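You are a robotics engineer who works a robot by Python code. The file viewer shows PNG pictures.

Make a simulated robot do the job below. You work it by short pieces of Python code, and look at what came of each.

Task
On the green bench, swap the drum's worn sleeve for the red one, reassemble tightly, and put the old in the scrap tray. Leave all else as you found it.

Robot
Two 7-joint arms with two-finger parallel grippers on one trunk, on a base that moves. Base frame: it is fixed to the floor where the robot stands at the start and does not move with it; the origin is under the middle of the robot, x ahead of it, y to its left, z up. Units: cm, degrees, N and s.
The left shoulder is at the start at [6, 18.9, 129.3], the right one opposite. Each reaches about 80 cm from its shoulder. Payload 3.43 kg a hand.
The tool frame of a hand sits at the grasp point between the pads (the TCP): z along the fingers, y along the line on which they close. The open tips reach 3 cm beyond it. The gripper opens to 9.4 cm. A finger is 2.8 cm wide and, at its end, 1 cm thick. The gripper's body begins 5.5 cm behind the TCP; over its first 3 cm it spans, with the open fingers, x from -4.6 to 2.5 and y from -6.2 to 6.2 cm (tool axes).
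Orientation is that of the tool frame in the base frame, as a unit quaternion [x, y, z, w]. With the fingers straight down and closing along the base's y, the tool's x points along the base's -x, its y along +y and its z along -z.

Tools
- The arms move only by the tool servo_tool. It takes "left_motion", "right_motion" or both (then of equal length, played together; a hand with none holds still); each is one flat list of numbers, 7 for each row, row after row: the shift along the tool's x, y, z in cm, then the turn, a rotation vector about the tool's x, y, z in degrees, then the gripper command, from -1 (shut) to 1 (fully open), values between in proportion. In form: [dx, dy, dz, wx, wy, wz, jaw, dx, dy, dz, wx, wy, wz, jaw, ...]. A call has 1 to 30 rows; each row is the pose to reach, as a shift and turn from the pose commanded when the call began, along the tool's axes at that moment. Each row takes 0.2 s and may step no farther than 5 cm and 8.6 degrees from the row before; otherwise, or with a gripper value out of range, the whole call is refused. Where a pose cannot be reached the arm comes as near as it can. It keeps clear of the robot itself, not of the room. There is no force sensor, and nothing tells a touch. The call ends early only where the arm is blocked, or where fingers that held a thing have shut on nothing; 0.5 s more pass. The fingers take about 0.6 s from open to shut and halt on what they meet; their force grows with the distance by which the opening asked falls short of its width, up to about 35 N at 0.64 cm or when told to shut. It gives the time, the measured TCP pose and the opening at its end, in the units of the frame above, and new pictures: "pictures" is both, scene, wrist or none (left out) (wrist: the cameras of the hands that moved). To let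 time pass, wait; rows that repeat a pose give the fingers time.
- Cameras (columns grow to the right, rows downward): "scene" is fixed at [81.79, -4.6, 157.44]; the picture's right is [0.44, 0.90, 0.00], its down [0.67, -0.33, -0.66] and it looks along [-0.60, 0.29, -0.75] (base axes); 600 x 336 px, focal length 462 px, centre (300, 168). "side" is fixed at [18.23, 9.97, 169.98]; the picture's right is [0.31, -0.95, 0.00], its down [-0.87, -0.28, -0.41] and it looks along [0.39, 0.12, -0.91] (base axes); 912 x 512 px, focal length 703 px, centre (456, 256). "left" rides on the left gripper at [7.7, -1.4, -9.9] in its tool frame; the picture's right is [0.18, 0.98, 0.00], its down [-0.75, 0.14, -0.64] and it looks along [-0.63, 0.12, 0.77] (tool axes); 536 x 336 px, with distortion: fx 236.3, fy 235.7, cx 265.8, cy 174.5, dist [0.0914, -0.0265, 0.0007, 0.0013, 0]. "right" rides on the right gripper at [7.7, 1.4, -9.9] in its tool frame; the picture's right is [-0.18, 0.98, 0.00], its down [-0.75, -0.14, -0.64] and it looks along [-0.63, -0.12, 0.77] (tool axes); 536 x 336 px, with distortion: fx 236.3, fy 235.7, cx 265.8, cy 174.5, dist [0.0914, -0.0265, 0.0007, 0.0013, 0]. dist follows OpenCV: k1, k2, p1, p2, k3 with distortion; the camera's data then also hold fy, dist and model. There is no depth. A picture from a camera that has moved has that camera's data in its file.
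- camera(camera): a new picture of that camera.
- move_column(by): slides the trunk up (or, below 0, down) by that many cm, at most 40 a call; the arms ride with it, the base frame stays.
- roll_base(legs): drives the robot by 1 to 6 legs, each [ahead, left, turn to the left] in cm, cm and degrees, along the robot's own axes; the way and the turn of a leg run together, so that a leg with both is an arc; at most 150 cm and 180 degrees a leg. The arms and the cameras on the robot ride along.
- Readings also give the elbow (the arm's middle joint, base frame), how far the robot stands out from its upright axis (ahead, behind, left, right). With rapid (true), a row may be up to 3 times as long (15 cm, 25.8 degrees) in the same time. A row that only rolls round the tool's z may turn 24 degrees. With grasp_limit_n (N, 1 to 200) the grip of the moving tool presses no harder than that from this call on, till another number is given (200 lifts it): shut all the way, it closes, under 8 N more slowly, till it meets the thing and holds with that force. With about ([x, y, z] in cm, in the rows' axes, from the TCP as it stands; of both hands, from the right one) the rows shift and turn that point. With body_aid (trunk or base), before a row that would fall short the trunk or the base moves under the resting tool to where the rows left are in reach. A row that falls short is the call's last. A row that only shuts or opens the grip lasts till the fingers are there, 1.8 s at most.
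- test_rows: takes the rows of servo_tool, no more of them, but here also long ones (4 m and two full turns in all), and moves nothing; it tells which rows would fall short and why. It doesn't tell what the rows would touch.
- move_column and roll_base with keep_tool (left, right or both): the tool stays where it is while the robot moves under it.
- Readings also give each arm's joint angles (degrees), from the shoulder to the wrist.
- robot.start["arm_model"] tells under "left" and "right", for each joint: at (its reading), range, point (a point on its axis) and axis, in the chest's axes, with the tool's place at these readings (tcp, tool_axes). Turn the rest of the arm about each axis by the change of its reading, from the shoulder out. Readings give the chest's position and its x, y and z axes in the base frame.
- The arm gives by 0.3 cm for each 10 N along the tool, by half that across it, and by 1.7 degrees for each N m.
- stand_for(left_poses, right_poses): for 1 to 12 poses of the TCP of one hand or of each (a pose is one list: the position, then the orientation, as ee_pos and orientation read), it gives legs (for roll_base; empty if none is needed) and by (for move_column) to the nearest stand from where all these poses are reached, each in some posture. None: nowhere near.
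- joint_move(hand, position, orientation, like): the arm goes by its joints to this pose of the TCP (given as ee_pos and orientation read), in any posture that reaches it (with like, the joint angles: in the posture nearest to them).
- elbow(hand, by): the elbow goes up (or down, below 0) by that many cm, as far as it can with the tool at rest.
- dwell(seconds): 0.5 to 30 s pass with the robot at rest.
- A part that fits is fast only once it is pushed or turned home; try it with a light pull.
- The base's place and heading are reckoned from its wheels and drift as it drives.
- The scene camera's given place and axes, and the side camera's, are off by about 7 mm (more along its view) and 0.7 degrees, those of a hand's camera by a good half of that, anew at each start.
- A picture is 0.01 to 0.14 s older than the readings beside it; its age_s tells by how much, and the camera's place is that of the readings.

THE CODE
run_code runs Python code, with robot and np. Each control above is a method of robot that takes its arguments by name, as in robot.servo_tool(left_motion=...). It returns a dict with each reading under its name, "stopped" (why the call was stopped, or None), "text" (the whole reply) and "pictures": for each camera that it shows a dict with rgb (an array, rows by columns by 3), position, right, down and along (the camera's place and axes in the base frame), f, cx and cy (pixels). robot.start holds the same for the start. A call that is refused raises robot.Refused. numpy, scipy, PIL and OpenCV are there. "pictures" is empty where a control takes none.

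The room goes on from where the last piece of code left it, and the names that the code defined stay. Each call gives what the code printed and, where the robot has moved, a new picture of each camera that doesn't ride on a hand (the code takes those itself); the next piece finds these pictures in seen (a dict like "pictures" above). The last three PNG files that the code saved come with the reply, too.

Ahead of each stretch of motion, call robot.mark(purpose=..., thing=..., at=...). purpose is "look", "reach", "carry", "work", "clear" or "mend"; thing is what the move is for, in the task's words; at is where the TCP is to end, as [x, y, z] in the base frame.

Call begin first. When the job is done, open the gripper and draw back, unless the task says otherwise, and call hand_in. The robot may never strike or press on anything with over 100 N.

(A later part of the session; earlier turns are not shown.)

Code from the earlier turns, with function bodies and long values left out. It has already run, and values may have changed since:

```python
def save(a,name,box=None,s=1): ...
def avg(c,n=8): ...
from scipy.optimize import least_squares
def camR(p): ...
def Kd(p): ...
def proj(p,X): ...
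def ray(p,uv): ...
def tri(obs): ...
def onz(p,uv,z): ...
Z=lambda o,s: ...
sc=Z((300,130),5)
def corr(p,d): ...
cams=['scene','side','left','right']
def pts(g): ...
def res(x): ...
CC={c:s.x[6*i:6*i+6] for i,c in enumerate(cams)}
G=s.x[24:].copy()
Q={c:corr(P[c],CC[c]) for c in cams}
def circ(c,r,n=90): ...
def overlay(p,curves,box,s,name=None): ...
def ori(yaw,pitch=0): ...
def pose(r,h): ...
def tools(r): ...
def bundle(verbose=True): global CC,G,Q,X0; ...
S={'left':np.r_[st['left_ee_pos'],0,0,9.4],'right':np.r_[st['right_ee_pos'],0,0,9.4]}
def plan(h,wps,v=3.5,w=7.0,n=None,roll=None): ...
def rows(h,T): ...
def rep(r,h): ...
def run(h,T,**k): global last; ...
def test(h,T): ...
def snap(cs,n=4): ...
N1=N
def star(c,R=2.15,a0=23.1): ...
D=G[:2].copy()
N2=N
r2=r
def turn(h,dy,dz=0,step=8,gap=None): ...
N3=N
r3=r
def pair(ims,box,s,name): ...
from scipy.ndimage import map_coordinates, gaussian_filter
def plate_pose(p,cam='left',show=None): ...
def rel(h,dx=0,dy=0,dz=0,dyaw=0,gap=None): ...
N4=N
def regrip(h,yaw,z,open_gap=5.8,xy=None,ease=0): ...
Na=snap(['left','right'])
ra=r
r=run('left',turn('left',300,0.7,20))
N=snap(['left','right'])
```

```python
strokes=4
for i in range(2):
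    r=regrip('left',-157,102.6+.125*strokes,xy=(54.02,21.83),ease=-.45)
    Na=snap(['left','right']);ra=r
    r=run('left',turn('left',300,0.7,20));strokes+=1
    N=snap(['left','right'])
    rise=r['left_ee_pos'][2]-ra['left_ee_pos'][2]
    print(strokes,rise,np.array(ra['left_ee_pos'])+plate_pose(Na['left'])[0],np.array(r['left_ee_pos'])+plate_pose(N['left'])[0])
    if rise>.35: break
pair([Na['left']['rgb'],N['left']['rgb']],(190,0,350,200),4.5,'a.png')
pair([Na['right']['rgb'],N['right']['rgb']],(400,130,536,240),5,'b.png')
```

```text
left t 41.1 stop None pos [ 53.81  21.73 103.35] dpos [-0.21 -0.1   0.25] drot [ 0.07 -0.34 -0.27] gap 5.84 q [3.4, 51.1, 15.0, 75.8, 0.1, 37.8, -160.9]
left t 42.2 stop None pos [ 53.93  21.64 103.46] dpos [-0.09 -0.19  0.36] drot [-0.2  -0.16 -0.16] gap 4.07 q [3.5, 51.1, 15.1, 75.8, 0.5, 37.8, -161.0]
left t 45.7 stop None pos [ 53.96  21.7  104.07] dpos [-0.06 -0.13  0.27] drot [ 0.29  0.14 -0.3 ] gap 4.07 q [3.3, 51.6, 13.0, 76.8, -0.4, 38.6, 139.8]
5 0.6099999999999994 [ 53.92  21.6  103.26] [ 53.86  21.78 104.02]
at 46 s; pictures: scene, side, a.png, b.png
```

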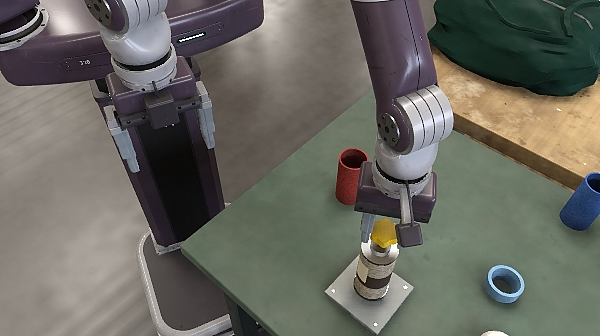

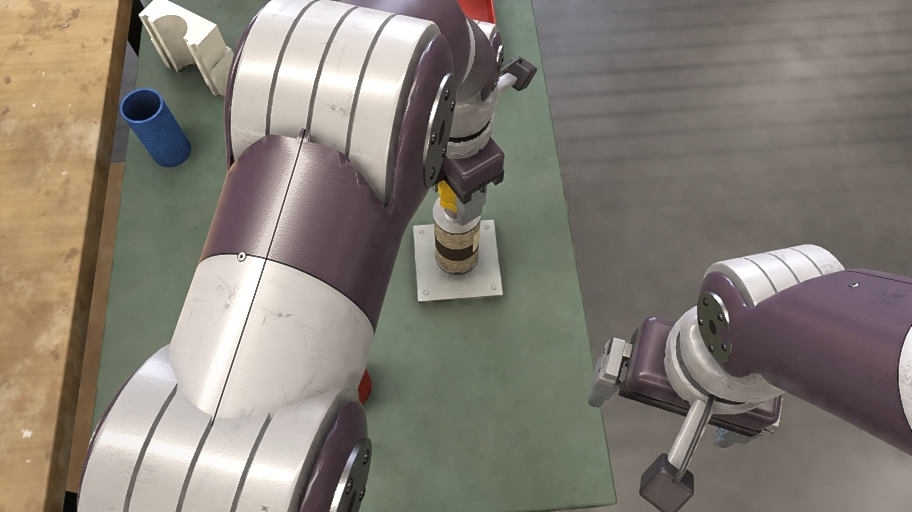

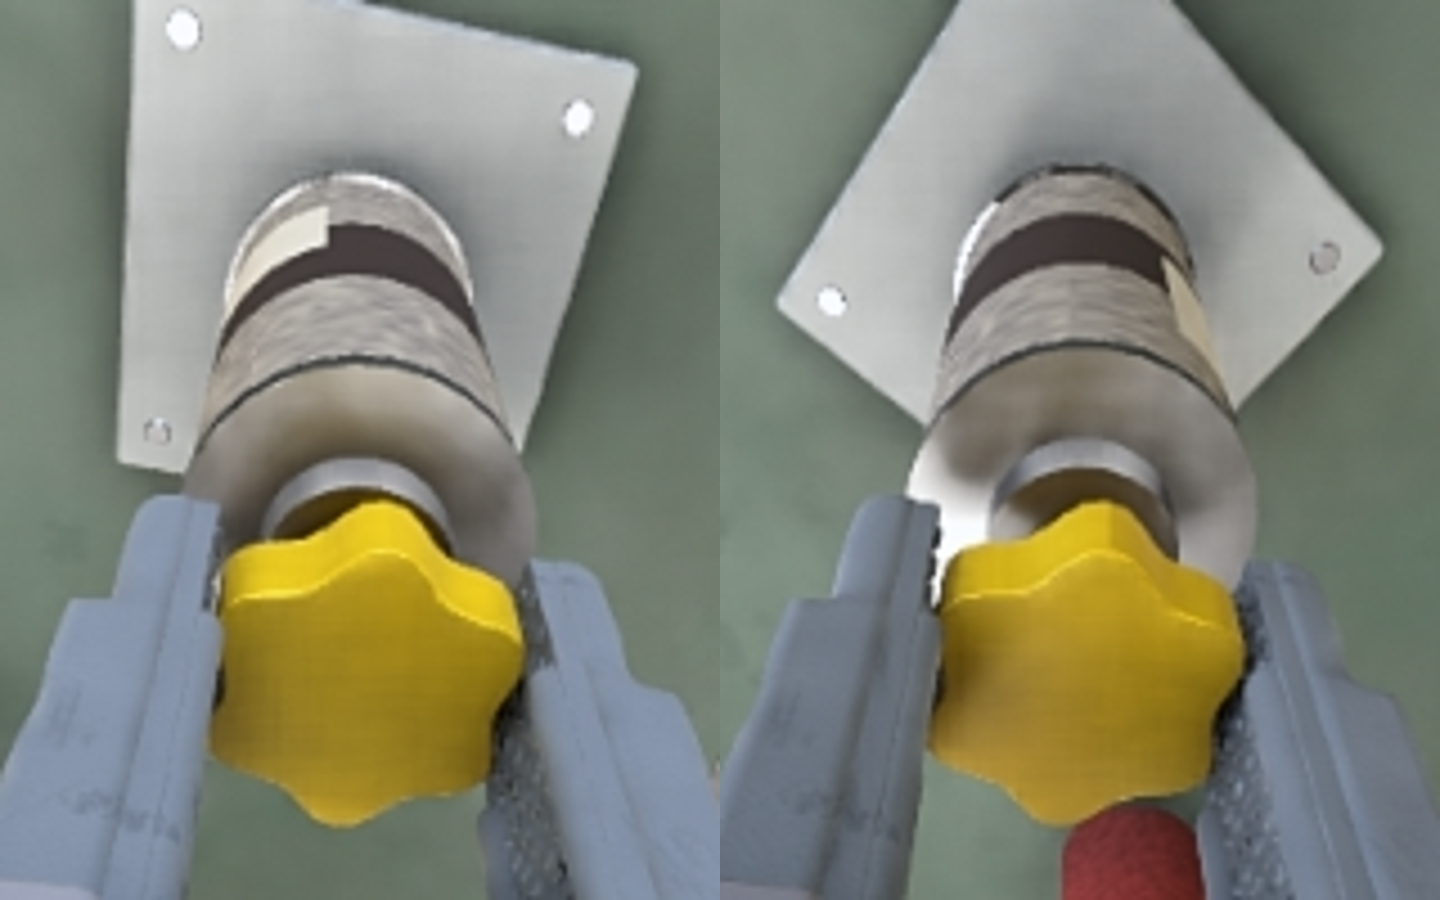

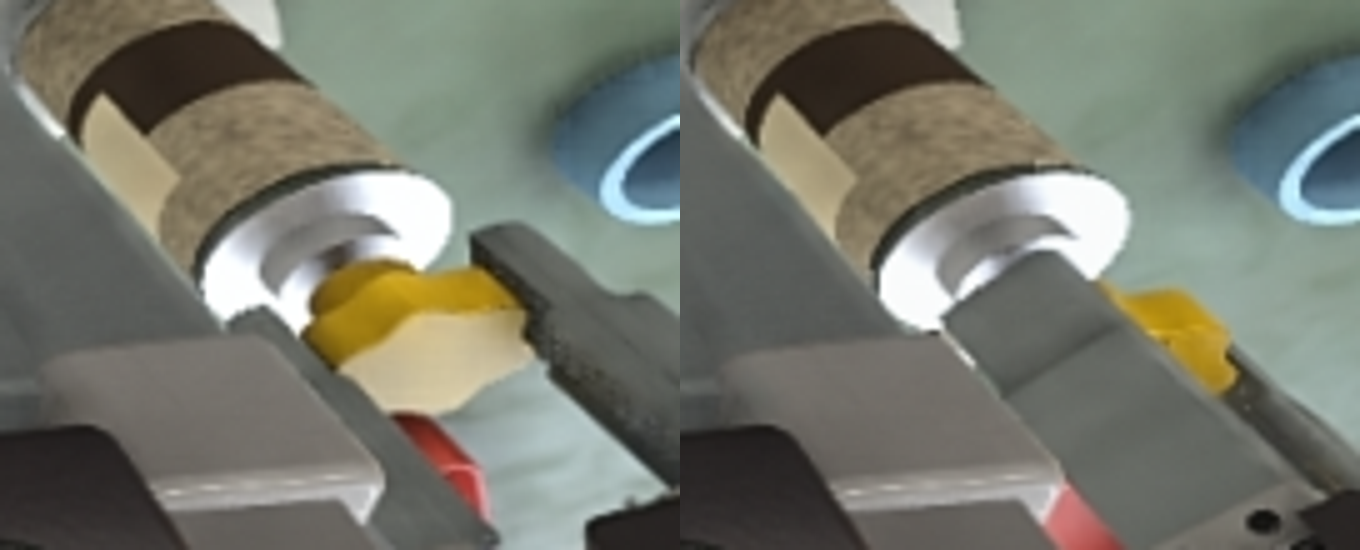

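```python
NK=N;rK=r;NKa=Na;rKa=ra
KP=np.array([45.0,45.0])
robot.mark(purpose='carry',thing='knob of the drum',at=[45.0,45.0,87.7])
x,y=S['left'][:2]
T=plan('left',[[x,y,107.5,143,0,0],[x-2,y+6,108.5,110,0,0],[KP[0]+.5,KP[1]-2,98,35,0,0],[KP[0],KP[1],91.5,23,0,0]],v=3,roll=16);print(T)
r=run('left',T)
N=snap(cams)
save(N['left']['rgb'],'a.png',s=2)
save(N['right']['rgb'],'b.png',(370,80,536,280),s=5)
save(N['scene']['rgb'],'c.png',(320,100,560,336),s=4)
```

```text
[[ 54.02  21.83 105.45 143.     0.     0.  ]
 [ 54.    21.88 107.61 142.73   0.     0.  ]
 [ 53.27  24.17 108.24 129.92   0.     0.  ]
 [ 52.14  27.51 108.5  111.67   0.     0.  ]
 [ 51.15  30.03 108.23  98.77   0.     0.  ]
 [ 50.05  32.59 107.35  86.1    0.     0.  ]
 [ 48.9   35.13 105.98  73.84   0.     0.  ]
 [ 47.79  37.54 104.24  62.32   0.     0.  ]
 [ 46.79  39.72 102.26  51.83   0.     0.  ]
 [ 46.01  41.56 100.17  42.71   0.     0.  ]
 [ 45.51  42.96  98.08  35.25   0.     0.  ]
 [ 45.22  43.98  95.71  29.36   0.     0.  ]
 [ 45.03  44.75  92.85  24.69   0.     0.  ]
 [ 45.    45.    91.5   23.     0.     0.  ]]
Traceback (most recent call last):
  File "code20", line 7, in <module>
    r=run('left',T)
  File "code8", line 58, in run
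    r=robot.servo_tool(**{h+'_motion':rows(h,T)},**k);S[h]=np.array(T[-1],float);last=r;LOG.append(r);rep(r,h)
Refused: row 3 steps farther than a row can; nothing moved
at 46 s; pictures: scene, side
```

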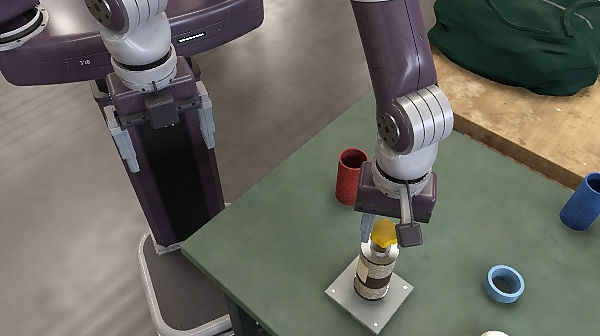

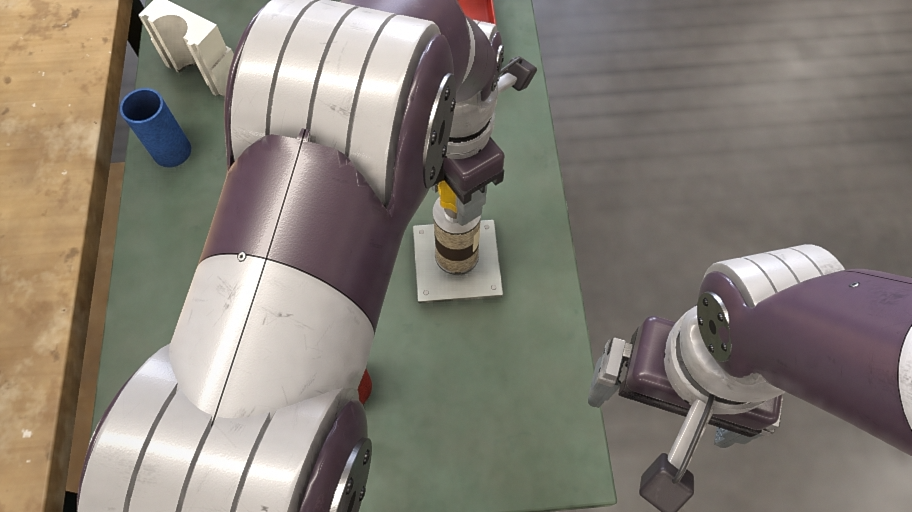

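```python
r=run('left',plan('left',[[x,y,108,143,0,0]],v=2))
N=snap(cams)
save(N['left']['rgb'],'a.png',(160,0,380,240),s=4)
save(N['right']['rgb'],'b.png',(400,130,536,260),s=7)
save(N['scene']['rgb'],'c.png',(340,190,430,290),s=8)
```

```text
left t 46.9 stop None pos [ 53.98  21.74 108.04] dpos [-0.04 -0.09  0.04] drot [ 0.18  0.18 -0.3 ] gap 4.07 q [3.3, 46.9, 11.7, 78.6, -0.3, 42.9, 139.7]
at 47 s; pictures: scene, side, a.png, b.png, c.png
```

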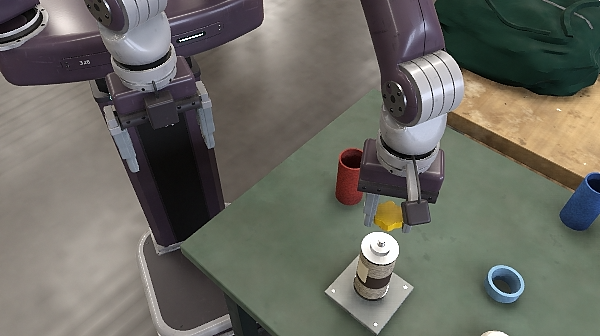

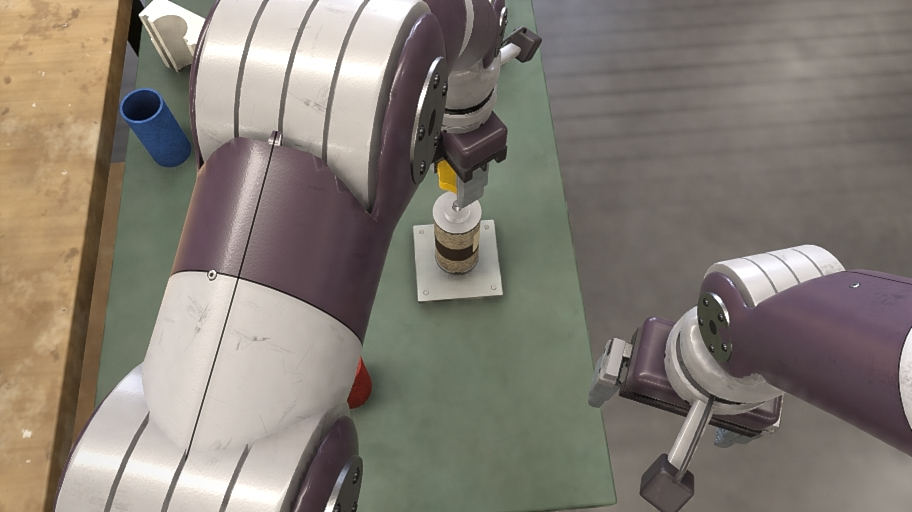

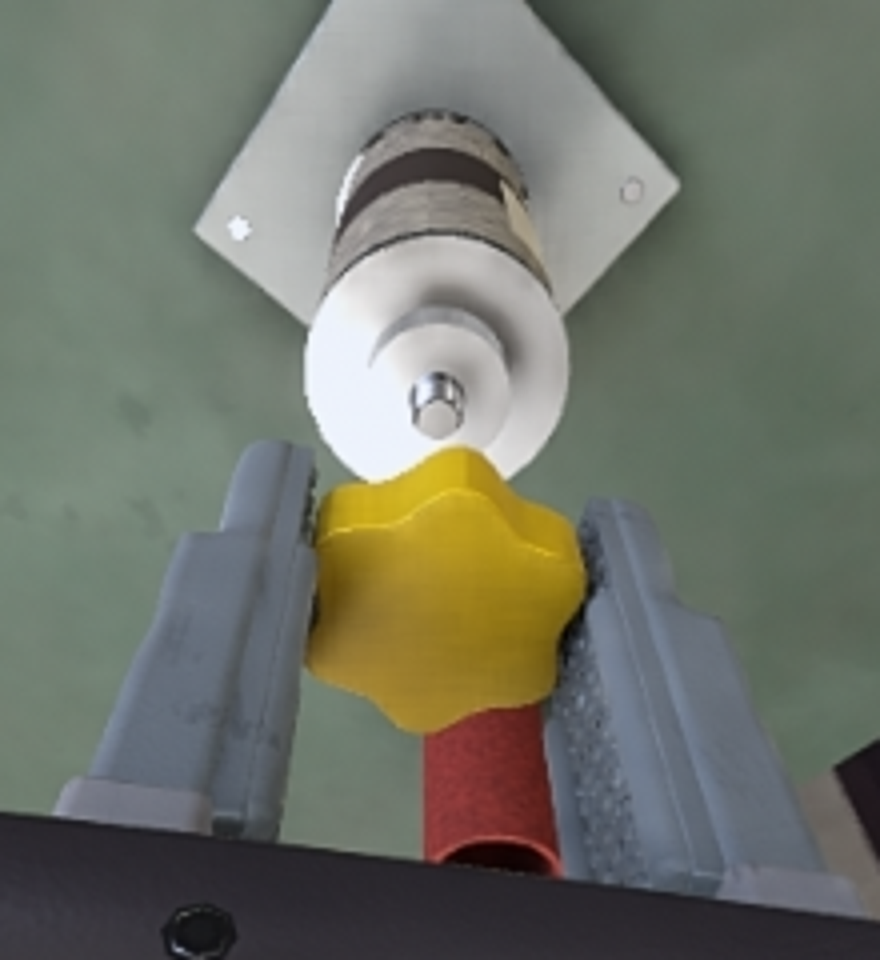

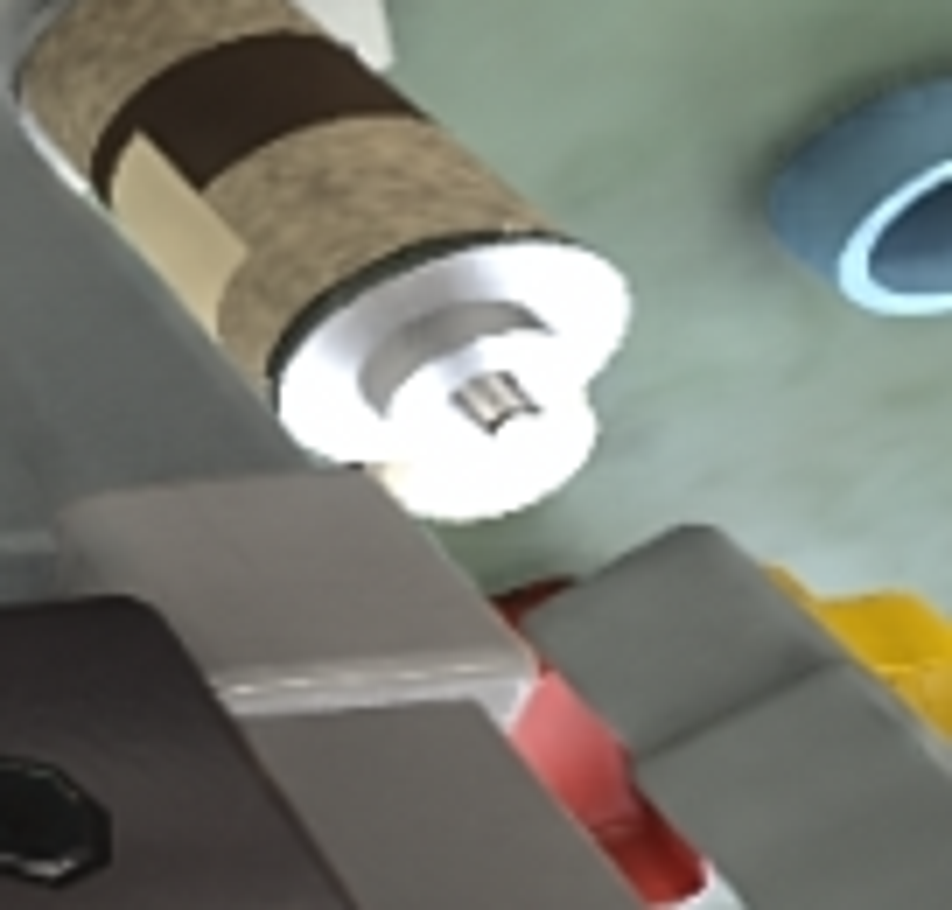

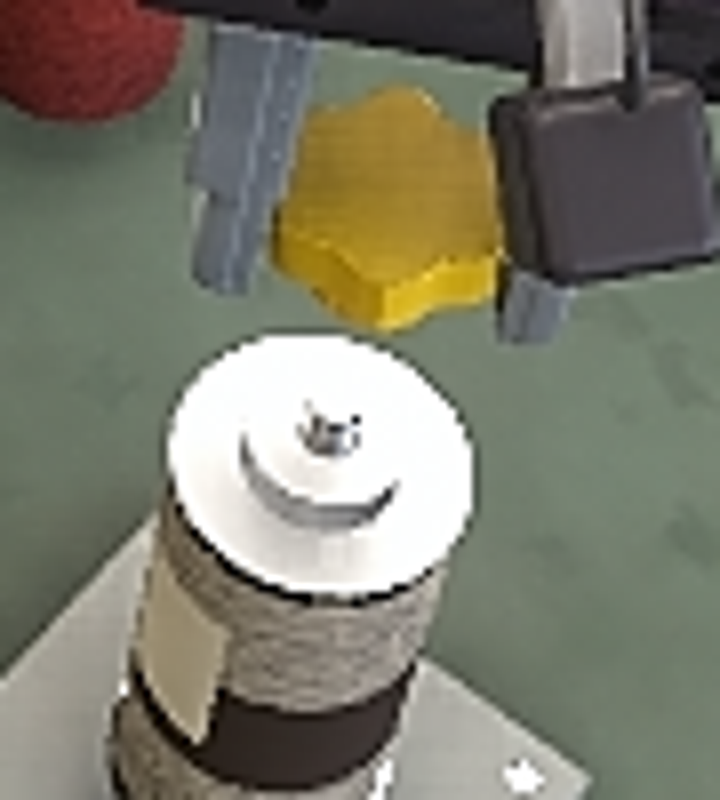

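```python
N5=N;r5=r
q5={c:corr(N5[c],CC[c]) for c in cams}
def fitcirc(obs,c0,r0,fix=None):
    # obs: list of (cam,uv); fix: dict index->value among x,y,z,r
    fix=fix or {};free=[i for i in range(4) if i not in fix];x0=np.r_[c0,r0].astype(float)
    for i,v in fix.items():x0[i]=v
    def f(z):
        x=x0.copy();x[free]=z;out=[]
        for q,uv in obs:
            X=onz(q,uv,x[2]);d=X-x[:3];a=np.arctan2(d[1],d[0])
            e=lambda a:proj(q,x[:3]+x[3]*np.array([np.cos(a),np.sin(a),0]))[0]
            t=e(a+.01)-e(a-.01);t/=np.linalg.norm(t);out.append((e(a)-uv)@[-t[1],t[0]])
        return np.array(out)
    s=least_squares(f,x0[free],loss='soft_l1',f_scale=.5);x0[free]=s.x
    return x0,round(float(s.fun.std()),2)
l4=Z((160,0),4);r7=Z((400,130),7);s8=Z((340,190),8)
ob=lambda q,f,L:[(q,f(*u)) for u in L]
fx={0:D[0],1:D[1]}
o=ob(q5['left'],l4,[(305,365),(570,372),(437,236),(340,465),(530,468)])+ob(q5['right'],r7,[(280,410),(500,243),(632,305),(330,462),(380,283)])+ob(q5['scene'],s8,[(168,440),(300,333),(475,480),(340,596)])
print('disc top',fitcirc(o,[54,21.7,98.2],2.8),fitcirc(o,[54,21.7,98.2],2.8,fx))
o=ob(q5['left'],l4,[(372,372),(510,385),(440,323)])+ob(q5['right'],r7,[(388,412),(440,360),(520,332),(550,335)])+ob(q5['scene'],s8,[(245,440),(320,507),(398,483)])
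print('hub top',fitcirc(o,[54,21.7,99.2],1.5,fx))
print('stud',tri([(q5['left'],l4(437,420)),(q5['right'],r7(520,430)),(q5['scene'],s8(333,410))]))
# red sleeve top and foot
a8=Z((295,325),8);b8=Z((90,110),8);ql=corr(N1['left'],CC['left'])
o=ob(Q['side'],a8,[(128,320),(340,108),(530,290),(315,504)])+ob(Q['scene'],sc,[(194,140),(268,89),(344,148),(272,200)])+ob(ql,b8,[(110,550),(240,464),(380,505),(180,665),(140,490)])
RT=fitcirc(o,[34,29,94.7],2.7);print('red top',RT);RT=RT[0]
o=ob(Q['side'],a8,[(430,672),(617,490),(560,615),(340,650)])+ob(Q['scene'],sc,[(245,375),(195,355),(295,360)])+ob(ql,b8,[(520,119),(620,156),(450,134)])+ob(corr(N3['left'],CC['left']),l4,[(485,731),(440,746),(530,745)])
print('red foot',fitcirc(o,[34,29,84],2.7),fitcirc(o,[34,29,84],2.7,{0:RT[0],1:RT[1],3:RT[3]}))
```

```text
disc top (array([53.97, 21.79, 98.41,  2.84]), 0.33) (array([53.99, 21.75, 98.46,  2.83]), 0.42)
hub top (array([53.99, 21.75, 99.37,  1.5 ]), 0.45)
stud (array([ 54.03,  21.77, 100.33]), [array([0.1, 0.1]), array([-1., -0.]), array([ 0.5, -0.4])])
red top (array([33.91, 29.03, 94.82,  2.77]), 0.28)
red foot (array([33.9 , 29.01, 84.08,  2.73]), 0.18) (array([33.91, 29.03, 84.16,  2.77]), 0.22)
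at 47 s; pictures: none, as the robot has not moved
```

```python
T=plan('left',[[x-2.5,y+7,108,112,0,0],[KP[0]+.4,KP[1]-1.5,97,40,0,0],[KP[0],KP[1],90.5,23,0,0]],v=3,w=6.8)
T=np.vstack([T[:-1],[[KP[0],KP[1],z,23,0,0] for z in (89.6,88.4,87.7,87.15)]]);print(np.abs(np.diff(T,axis=0)).max(0),len(T))
r=run('left',T)
N=snap(cams)
save(N['left']['rgb'],'a.png',s=2)
save(N['scene']['rgb'],'c.png',(400,100,560,260),s=5)
```

```text
[0.68 1.57 2.83 6.7  0.   0.  ] 22
left t 51.7 stop None pos [44.81 44.94 87.52] dpos [-0.19 -0.06  0.37] drot [-0.22 -0.05  0.07] gap 4.07 q [33.9, 74.4, 16.7, 61.7, 0.1, 27.1, -10.9]
at 52 s; pictures: scene, side, a.png, c.png
```

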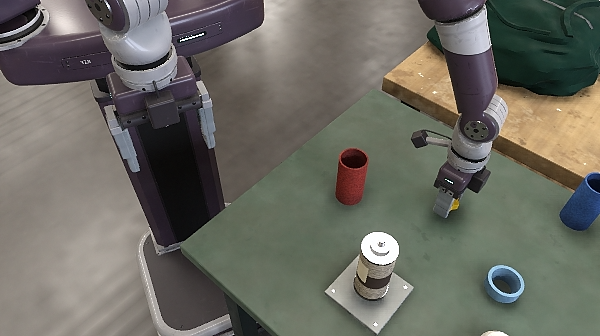

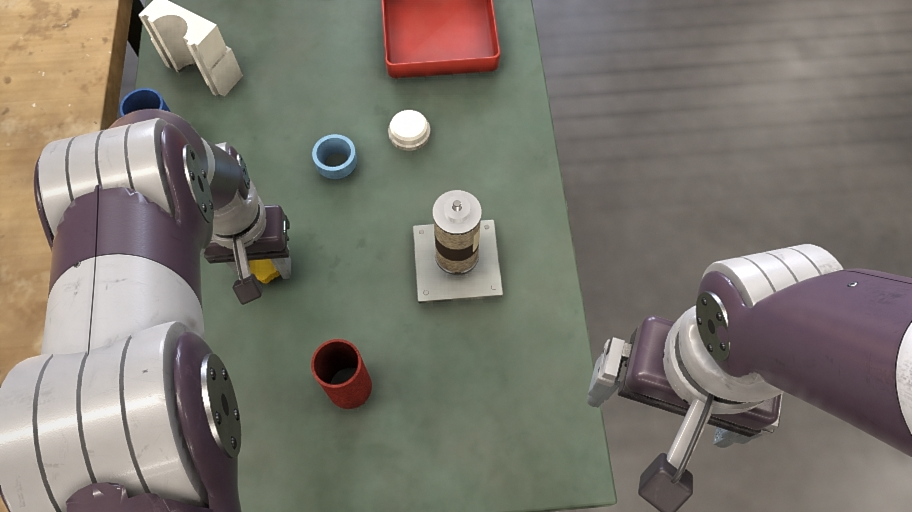

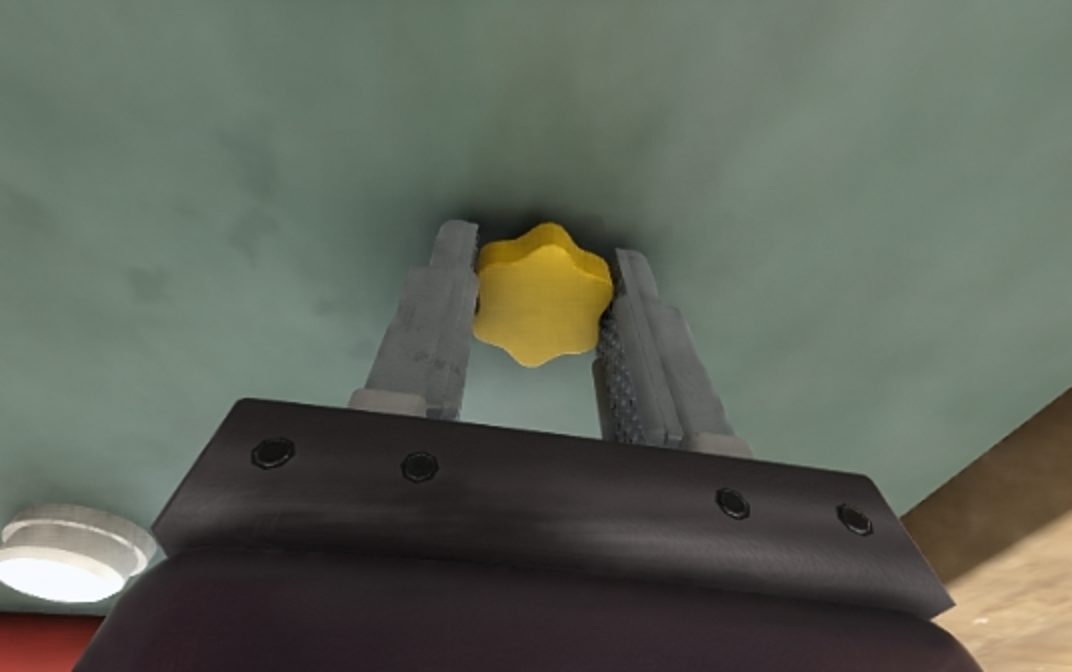

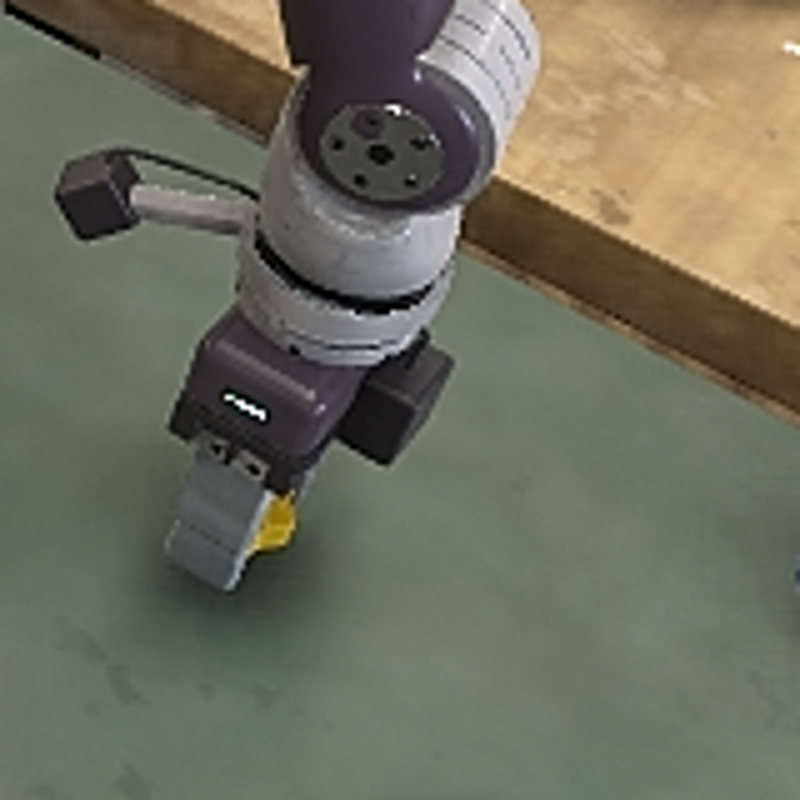

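```python
rKP=r;NKP=N
robot.mark(purpose='clear',thing='knob of the drum',at=[45.0,45.0,93.0])
r=run('left',np.array([rel('left',gap=5.8)]))
NKo=snap(['left'])
robot.mark(purpose='reach',thing='washer of the drum',at=[54.0,21.8,101.6])
T=plan('left',[[KP[0],KP[1],93,23,0,5.8],[47.5,38.5,103.5,23,0,5.8],[53,24,106,23,0,5.5],[54.03,21.8,104.3,23,0,5.2]],v=3.3)
T=np.vstack([T[:-1],[[54.03,21.8,z,23,0,5.2] for z in (103.6,102.3,101.45)]]);print(T)
r=run('left',T)
N=snap(cams);print(np.array(r['left_ee_pos'])+plate_pose(N['left'])[0])
save(N['left']['rgb'],'a.png',s=2.5)
save(N['right']['rgb'],'b.png',(400,130,536,260),s=7)
pair([NKP['left']['rgb'],NKo['left']['rgb']],(190,70,350,200),4.5,'c.png')
```

```text
left t 52.3 stop None pos [44.79 44.89 87.55] dpos [-0.21 -0.11  0.4 ] drot [-0.25  0.07  0.07] gap 5.87 q [33.9, 74.3, 16.7, 61.8, 0.1, 27.1, -10.9]
[[ 45.    45.    88.62  23.     0.     5.8 ]
 [ 45.    45.    91.75  23.     0.     5.8 ]
 [ 45.08  44.79  94.73  23.     0.     5.8 ]
 [ 45.55  43.57  97.9   23.     0.     5.8 ]
 [ 46.29  41.66 100.82  23.     0.     5.8 ]
 [ 47.12  39.48 102.94  23.     0.     5.8 ]
 [ 47.95  37.3  103.94  23.     0.     5.8 ]
 [ 48.95  34.58 104.69  23.     0.     5.77]
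 [ 50.08  31.48 105.3   23.     0.     5.72]
 [ 51.27  28.3  105.74  23.     0.     5.65]
 [ 52.44  25.32 105.97  23.     0.     5.56]
 [ 53.54  22.81 105.35  23.     0.     5.37]
 [ 54.03  21.8  103.6   23.     0.     5.2 ]
 [ 54.03  21.8  102.3   23.     0.     5.2 ]
 [ 54.03  21.8  101.45  23.     0.     5.2 ]]
left t 55.7 stop None pos [ 54.1   21.69 101.73] dpos [ 0.07 -0.11  0.28] drot [ 0.16 -0.2   0.18] gap 5.25 q [3.1, 53.4, 16.4, 73.1, -0.3, 37.0, 20.4]
[ 54.14  21.75 101.76]
at 56 s; pictures: scene, side, a.png, b.png, c.png
```

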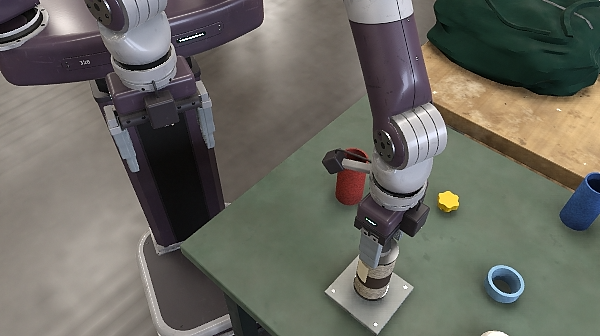

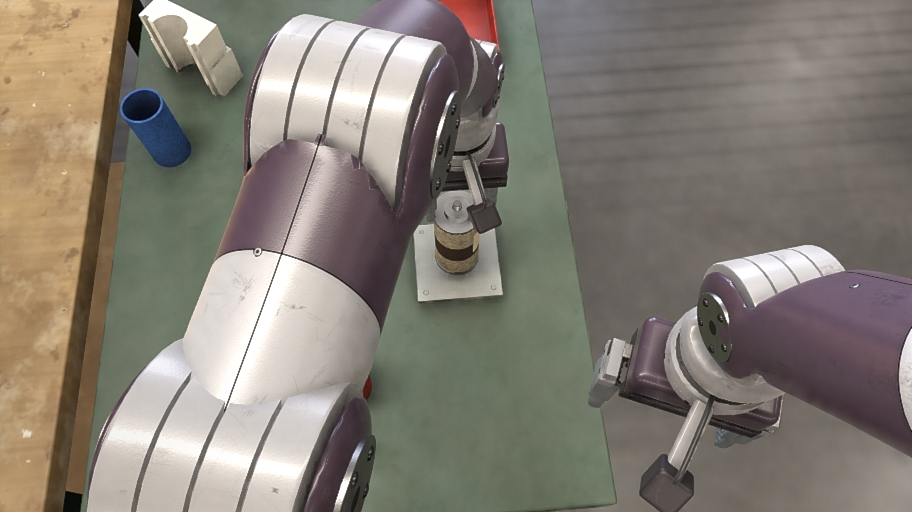

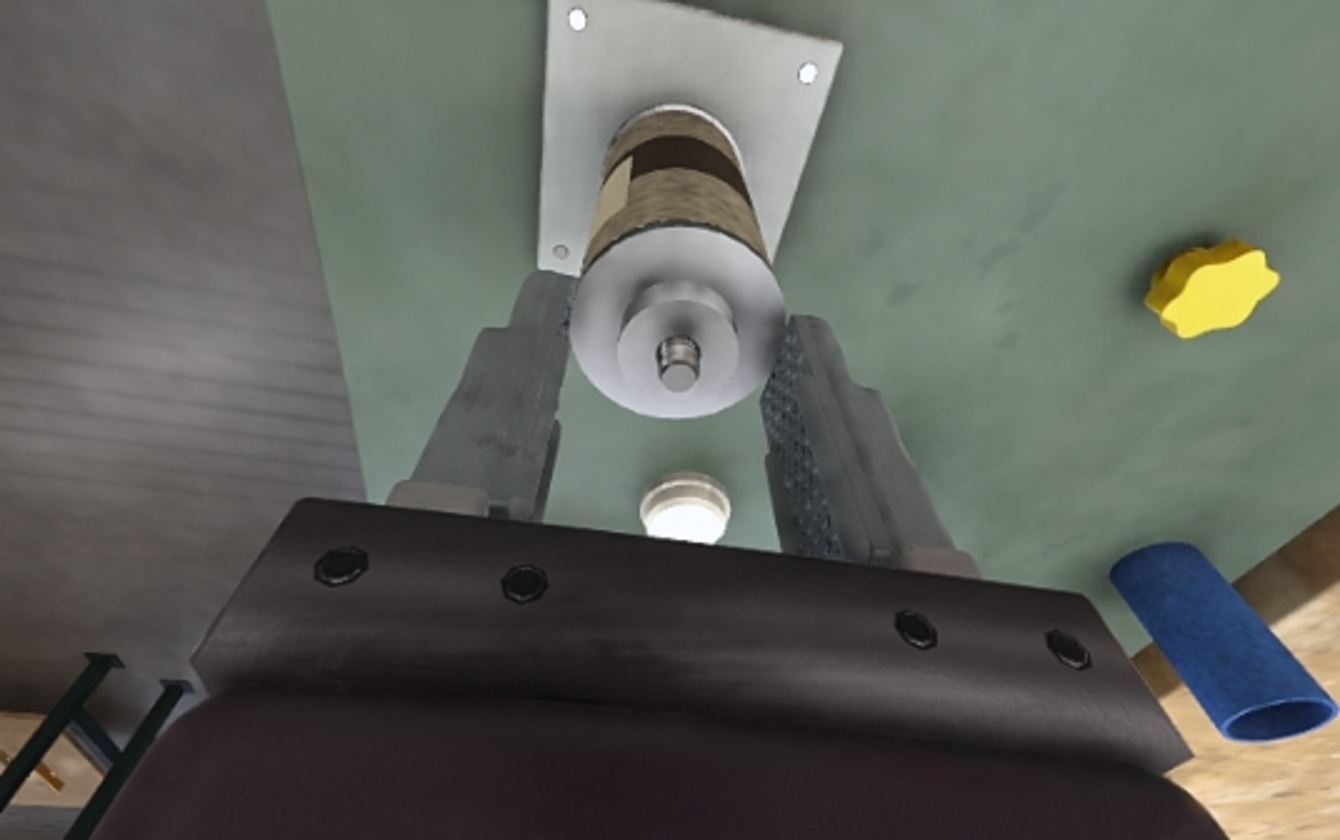

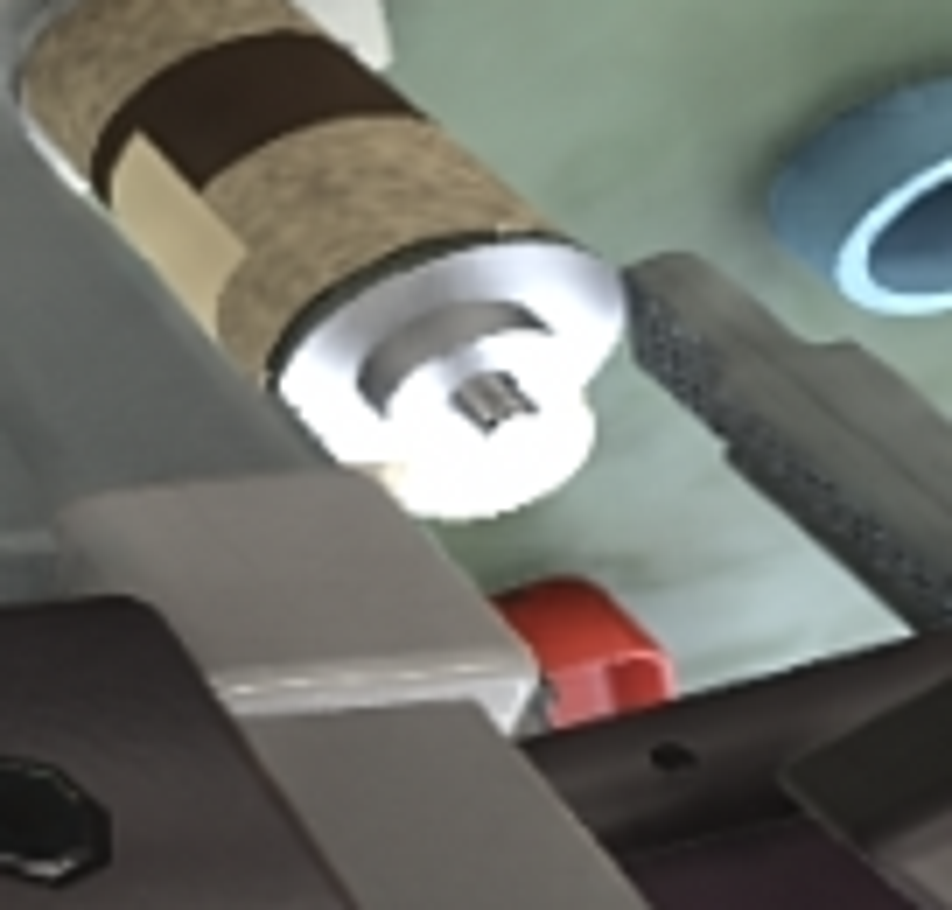

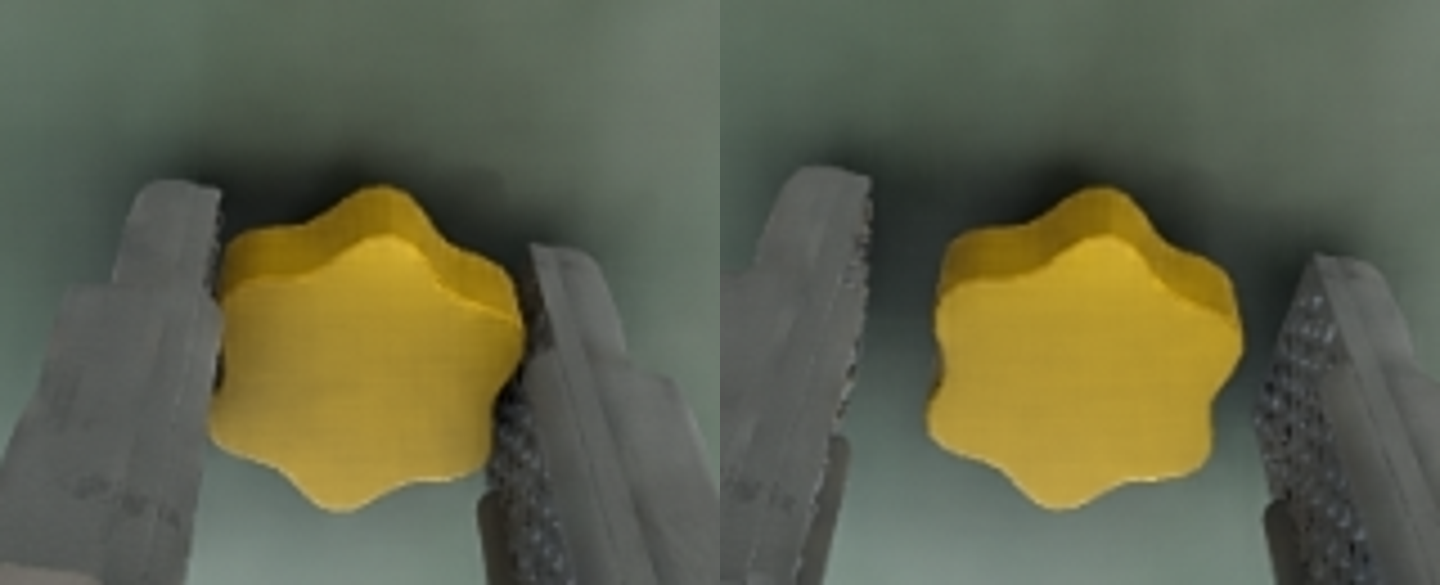

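```python
N6=N;r6_=r
r=run('left',np.array([rel('left',dx=-.05,dz=-.12,gap=3.8),rel('left',dx=-.05,dz=-.12,gap=0)]))
NW=snap(['left','right']);rW=r;SW=S['left'].copy()
WP=np.array([50.0,35.5])
robot.mark(purpose='carry',thing='washer of the drum',at=[50.0,35.5,87.6])
r=run('left',np.array([rel('left',dz=d) for d in (.4,1.2,2.3,3.5,4.3)]))
N=snap(cams)
pair([NW['left']['rgb'],N['left']['rgb']],(190,0,350,200),4.5,'a.png')
pair([NW['right']['rgb'],N['right']['rgb']],(400,130,536,260),5,'b.png')
```

```text
left t 56.4 stop None pos [ 54.12  21.73 101.48] dpos [ 0.14 -0.07  0.15] drot [ 0.02 -0.11  0.18] gap 2.85 q [3.3, 53.4, 16.5, 73.2, -0.1, 36.7, 20.1]
left t 57.9 stop None pos [ 53.87  21.85 105.82] dpos [-0.11  0.05  0.19] drot [-0.02  0.11  0.18] gap 2.85 q [3.3, 48.0, 15.5, 75.8, -0.2, 40.5, 20.1]
at 58 s; pictures: scene, side, a.png, b.png
```

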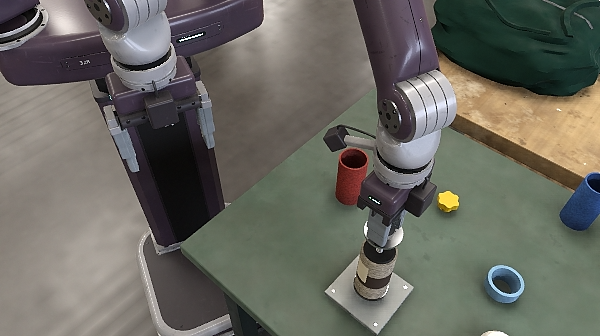

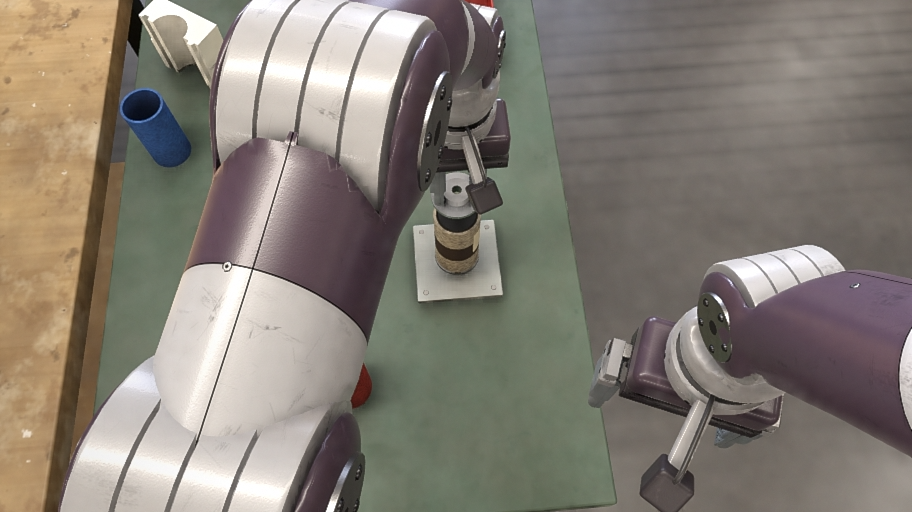

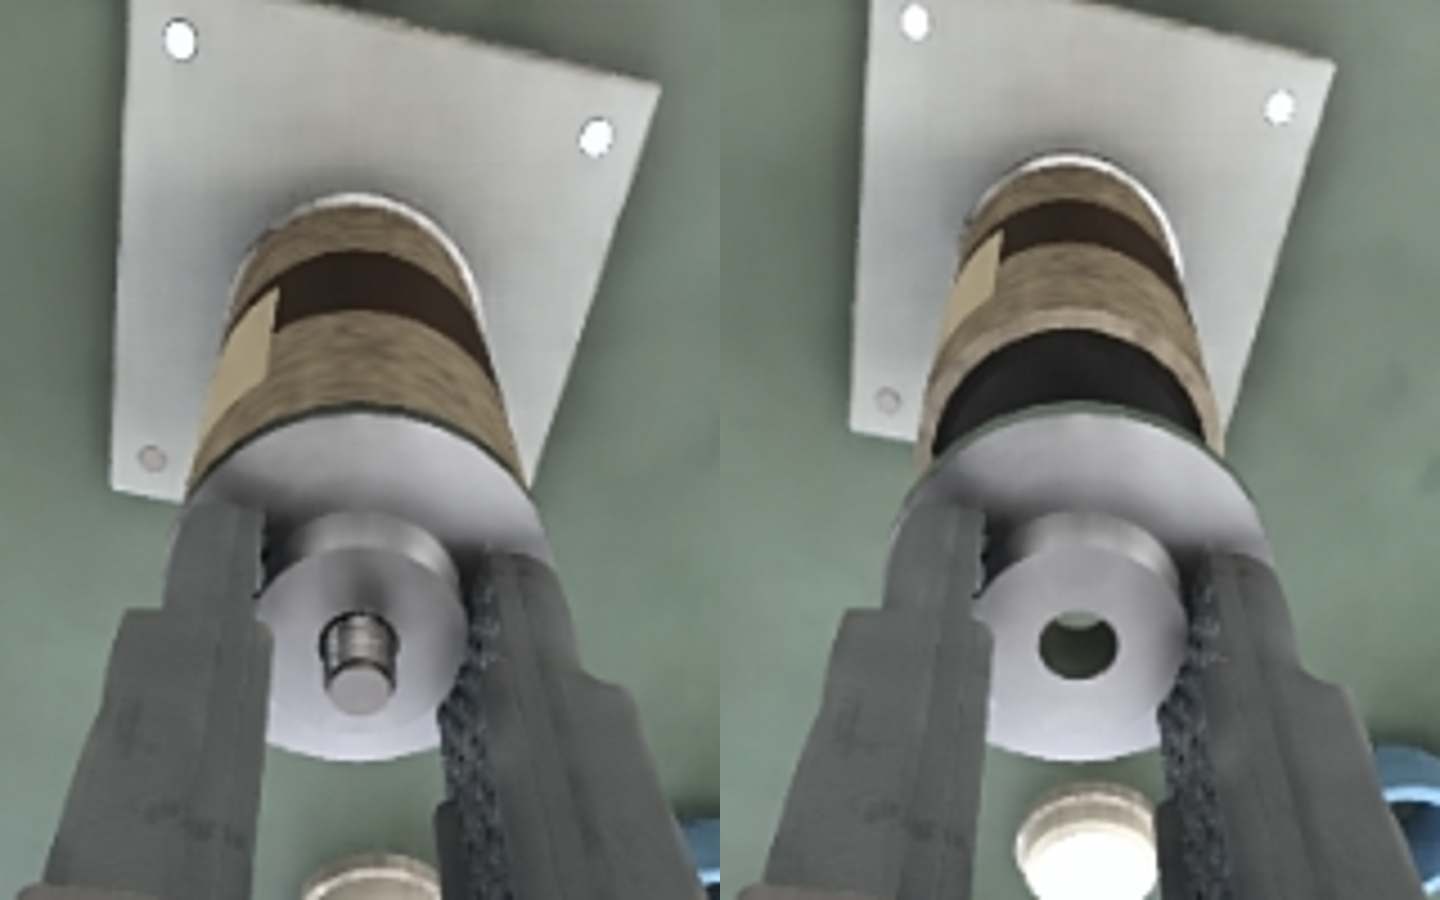

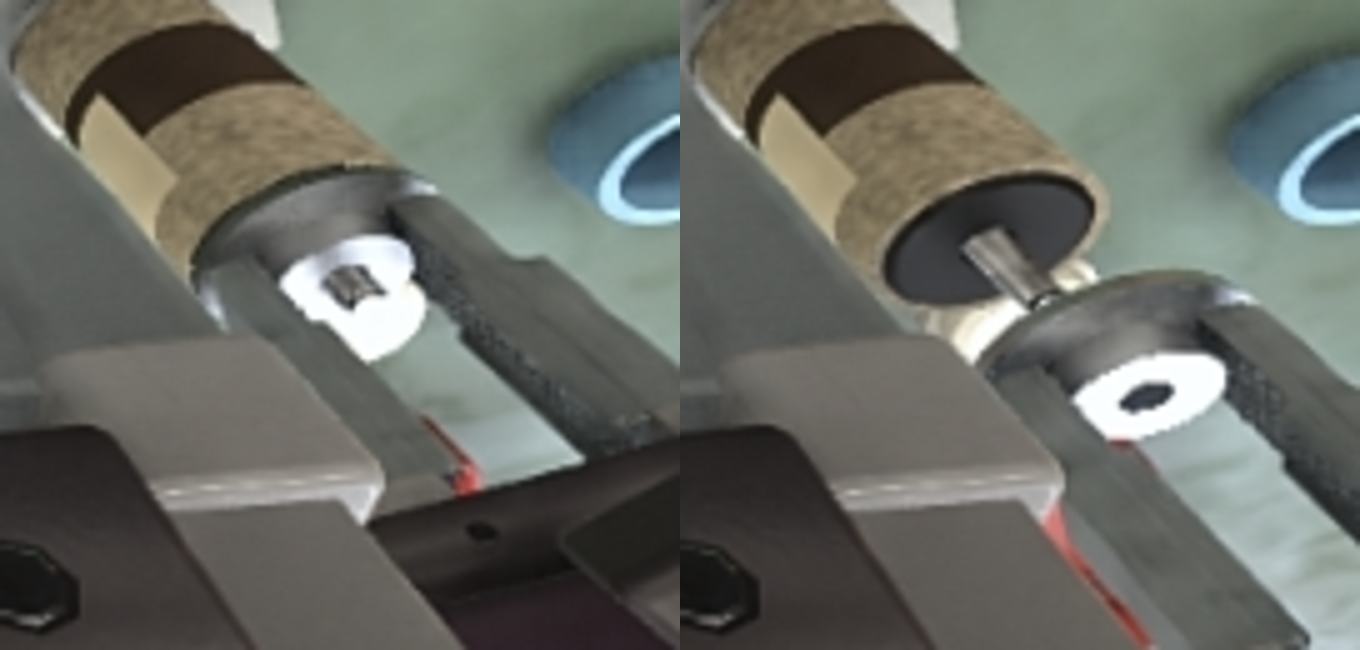

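```python
NW2=N;rW2=r
WP=np.array([51.5,36.3])
robot.mark(purpose='carry',thing='washer of the drum',at=[51.5,36.3,87.5])
T=plan('left',[[53.0,28.5,105.8,23,0,0],[WP[0]+.2,WP[1]-1.2,100,23,0,0],[WP[0],WP[1],90.5,23,0,0]],v=3)
T=np.vstack([T[:-1],[[WP[0],WP[1],z,23,0,0] for z in (89.6,88.4,87.7,87.1)]]);print(np.abs(np.diff(T,axis=0)).max(0),len(T))
r=run('left',T)
N=snap(cams)
save(N['left']['rgb'],'a.png',s=2)
save(N['side']['rgb'],'b.png',(400,165,520,315),s=8)
save(N['right']['rgb'],'c.png',(370,80,520,230),s=7)
for pit in (30,35,40,45,50):
    print(pit);test('right',np.array([[D[0]-6,D[1]-5,99,40,pit,9],[D[0],D[1],94.5,40,pit,9],[D[0],D[1],102,40,pit,9],[D[0],D[1],111,40,pit,9]]))
```

```text
[0.49 2.89 3.06 0.   0.   0.  ] 13
left t 60.8 stop None pos [51.48 36.13 87.54] dpos [-0.02 -0.17  0.44] drot [ 0.16 -0.2   0.18] gap 2.85 q [20.8, 77.5, 15.6, 54.8, -0.2, 31.9, 2.7]
30
every row is in reach
35
every row is in reach
40
every row is in reach
45
every row is in reach
50
right hand would fall short: row 1 (row 1: joint 3, 5 at its end (1 is at the shoulder); short by 1.1 cm and 3.0 degrees; another posture of the arm reaches the last pose; with body_aid the robot looks for a place from which the rows are in reach)
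at 61 s; pictures: scene, side, a.png, b.png, c.png
```

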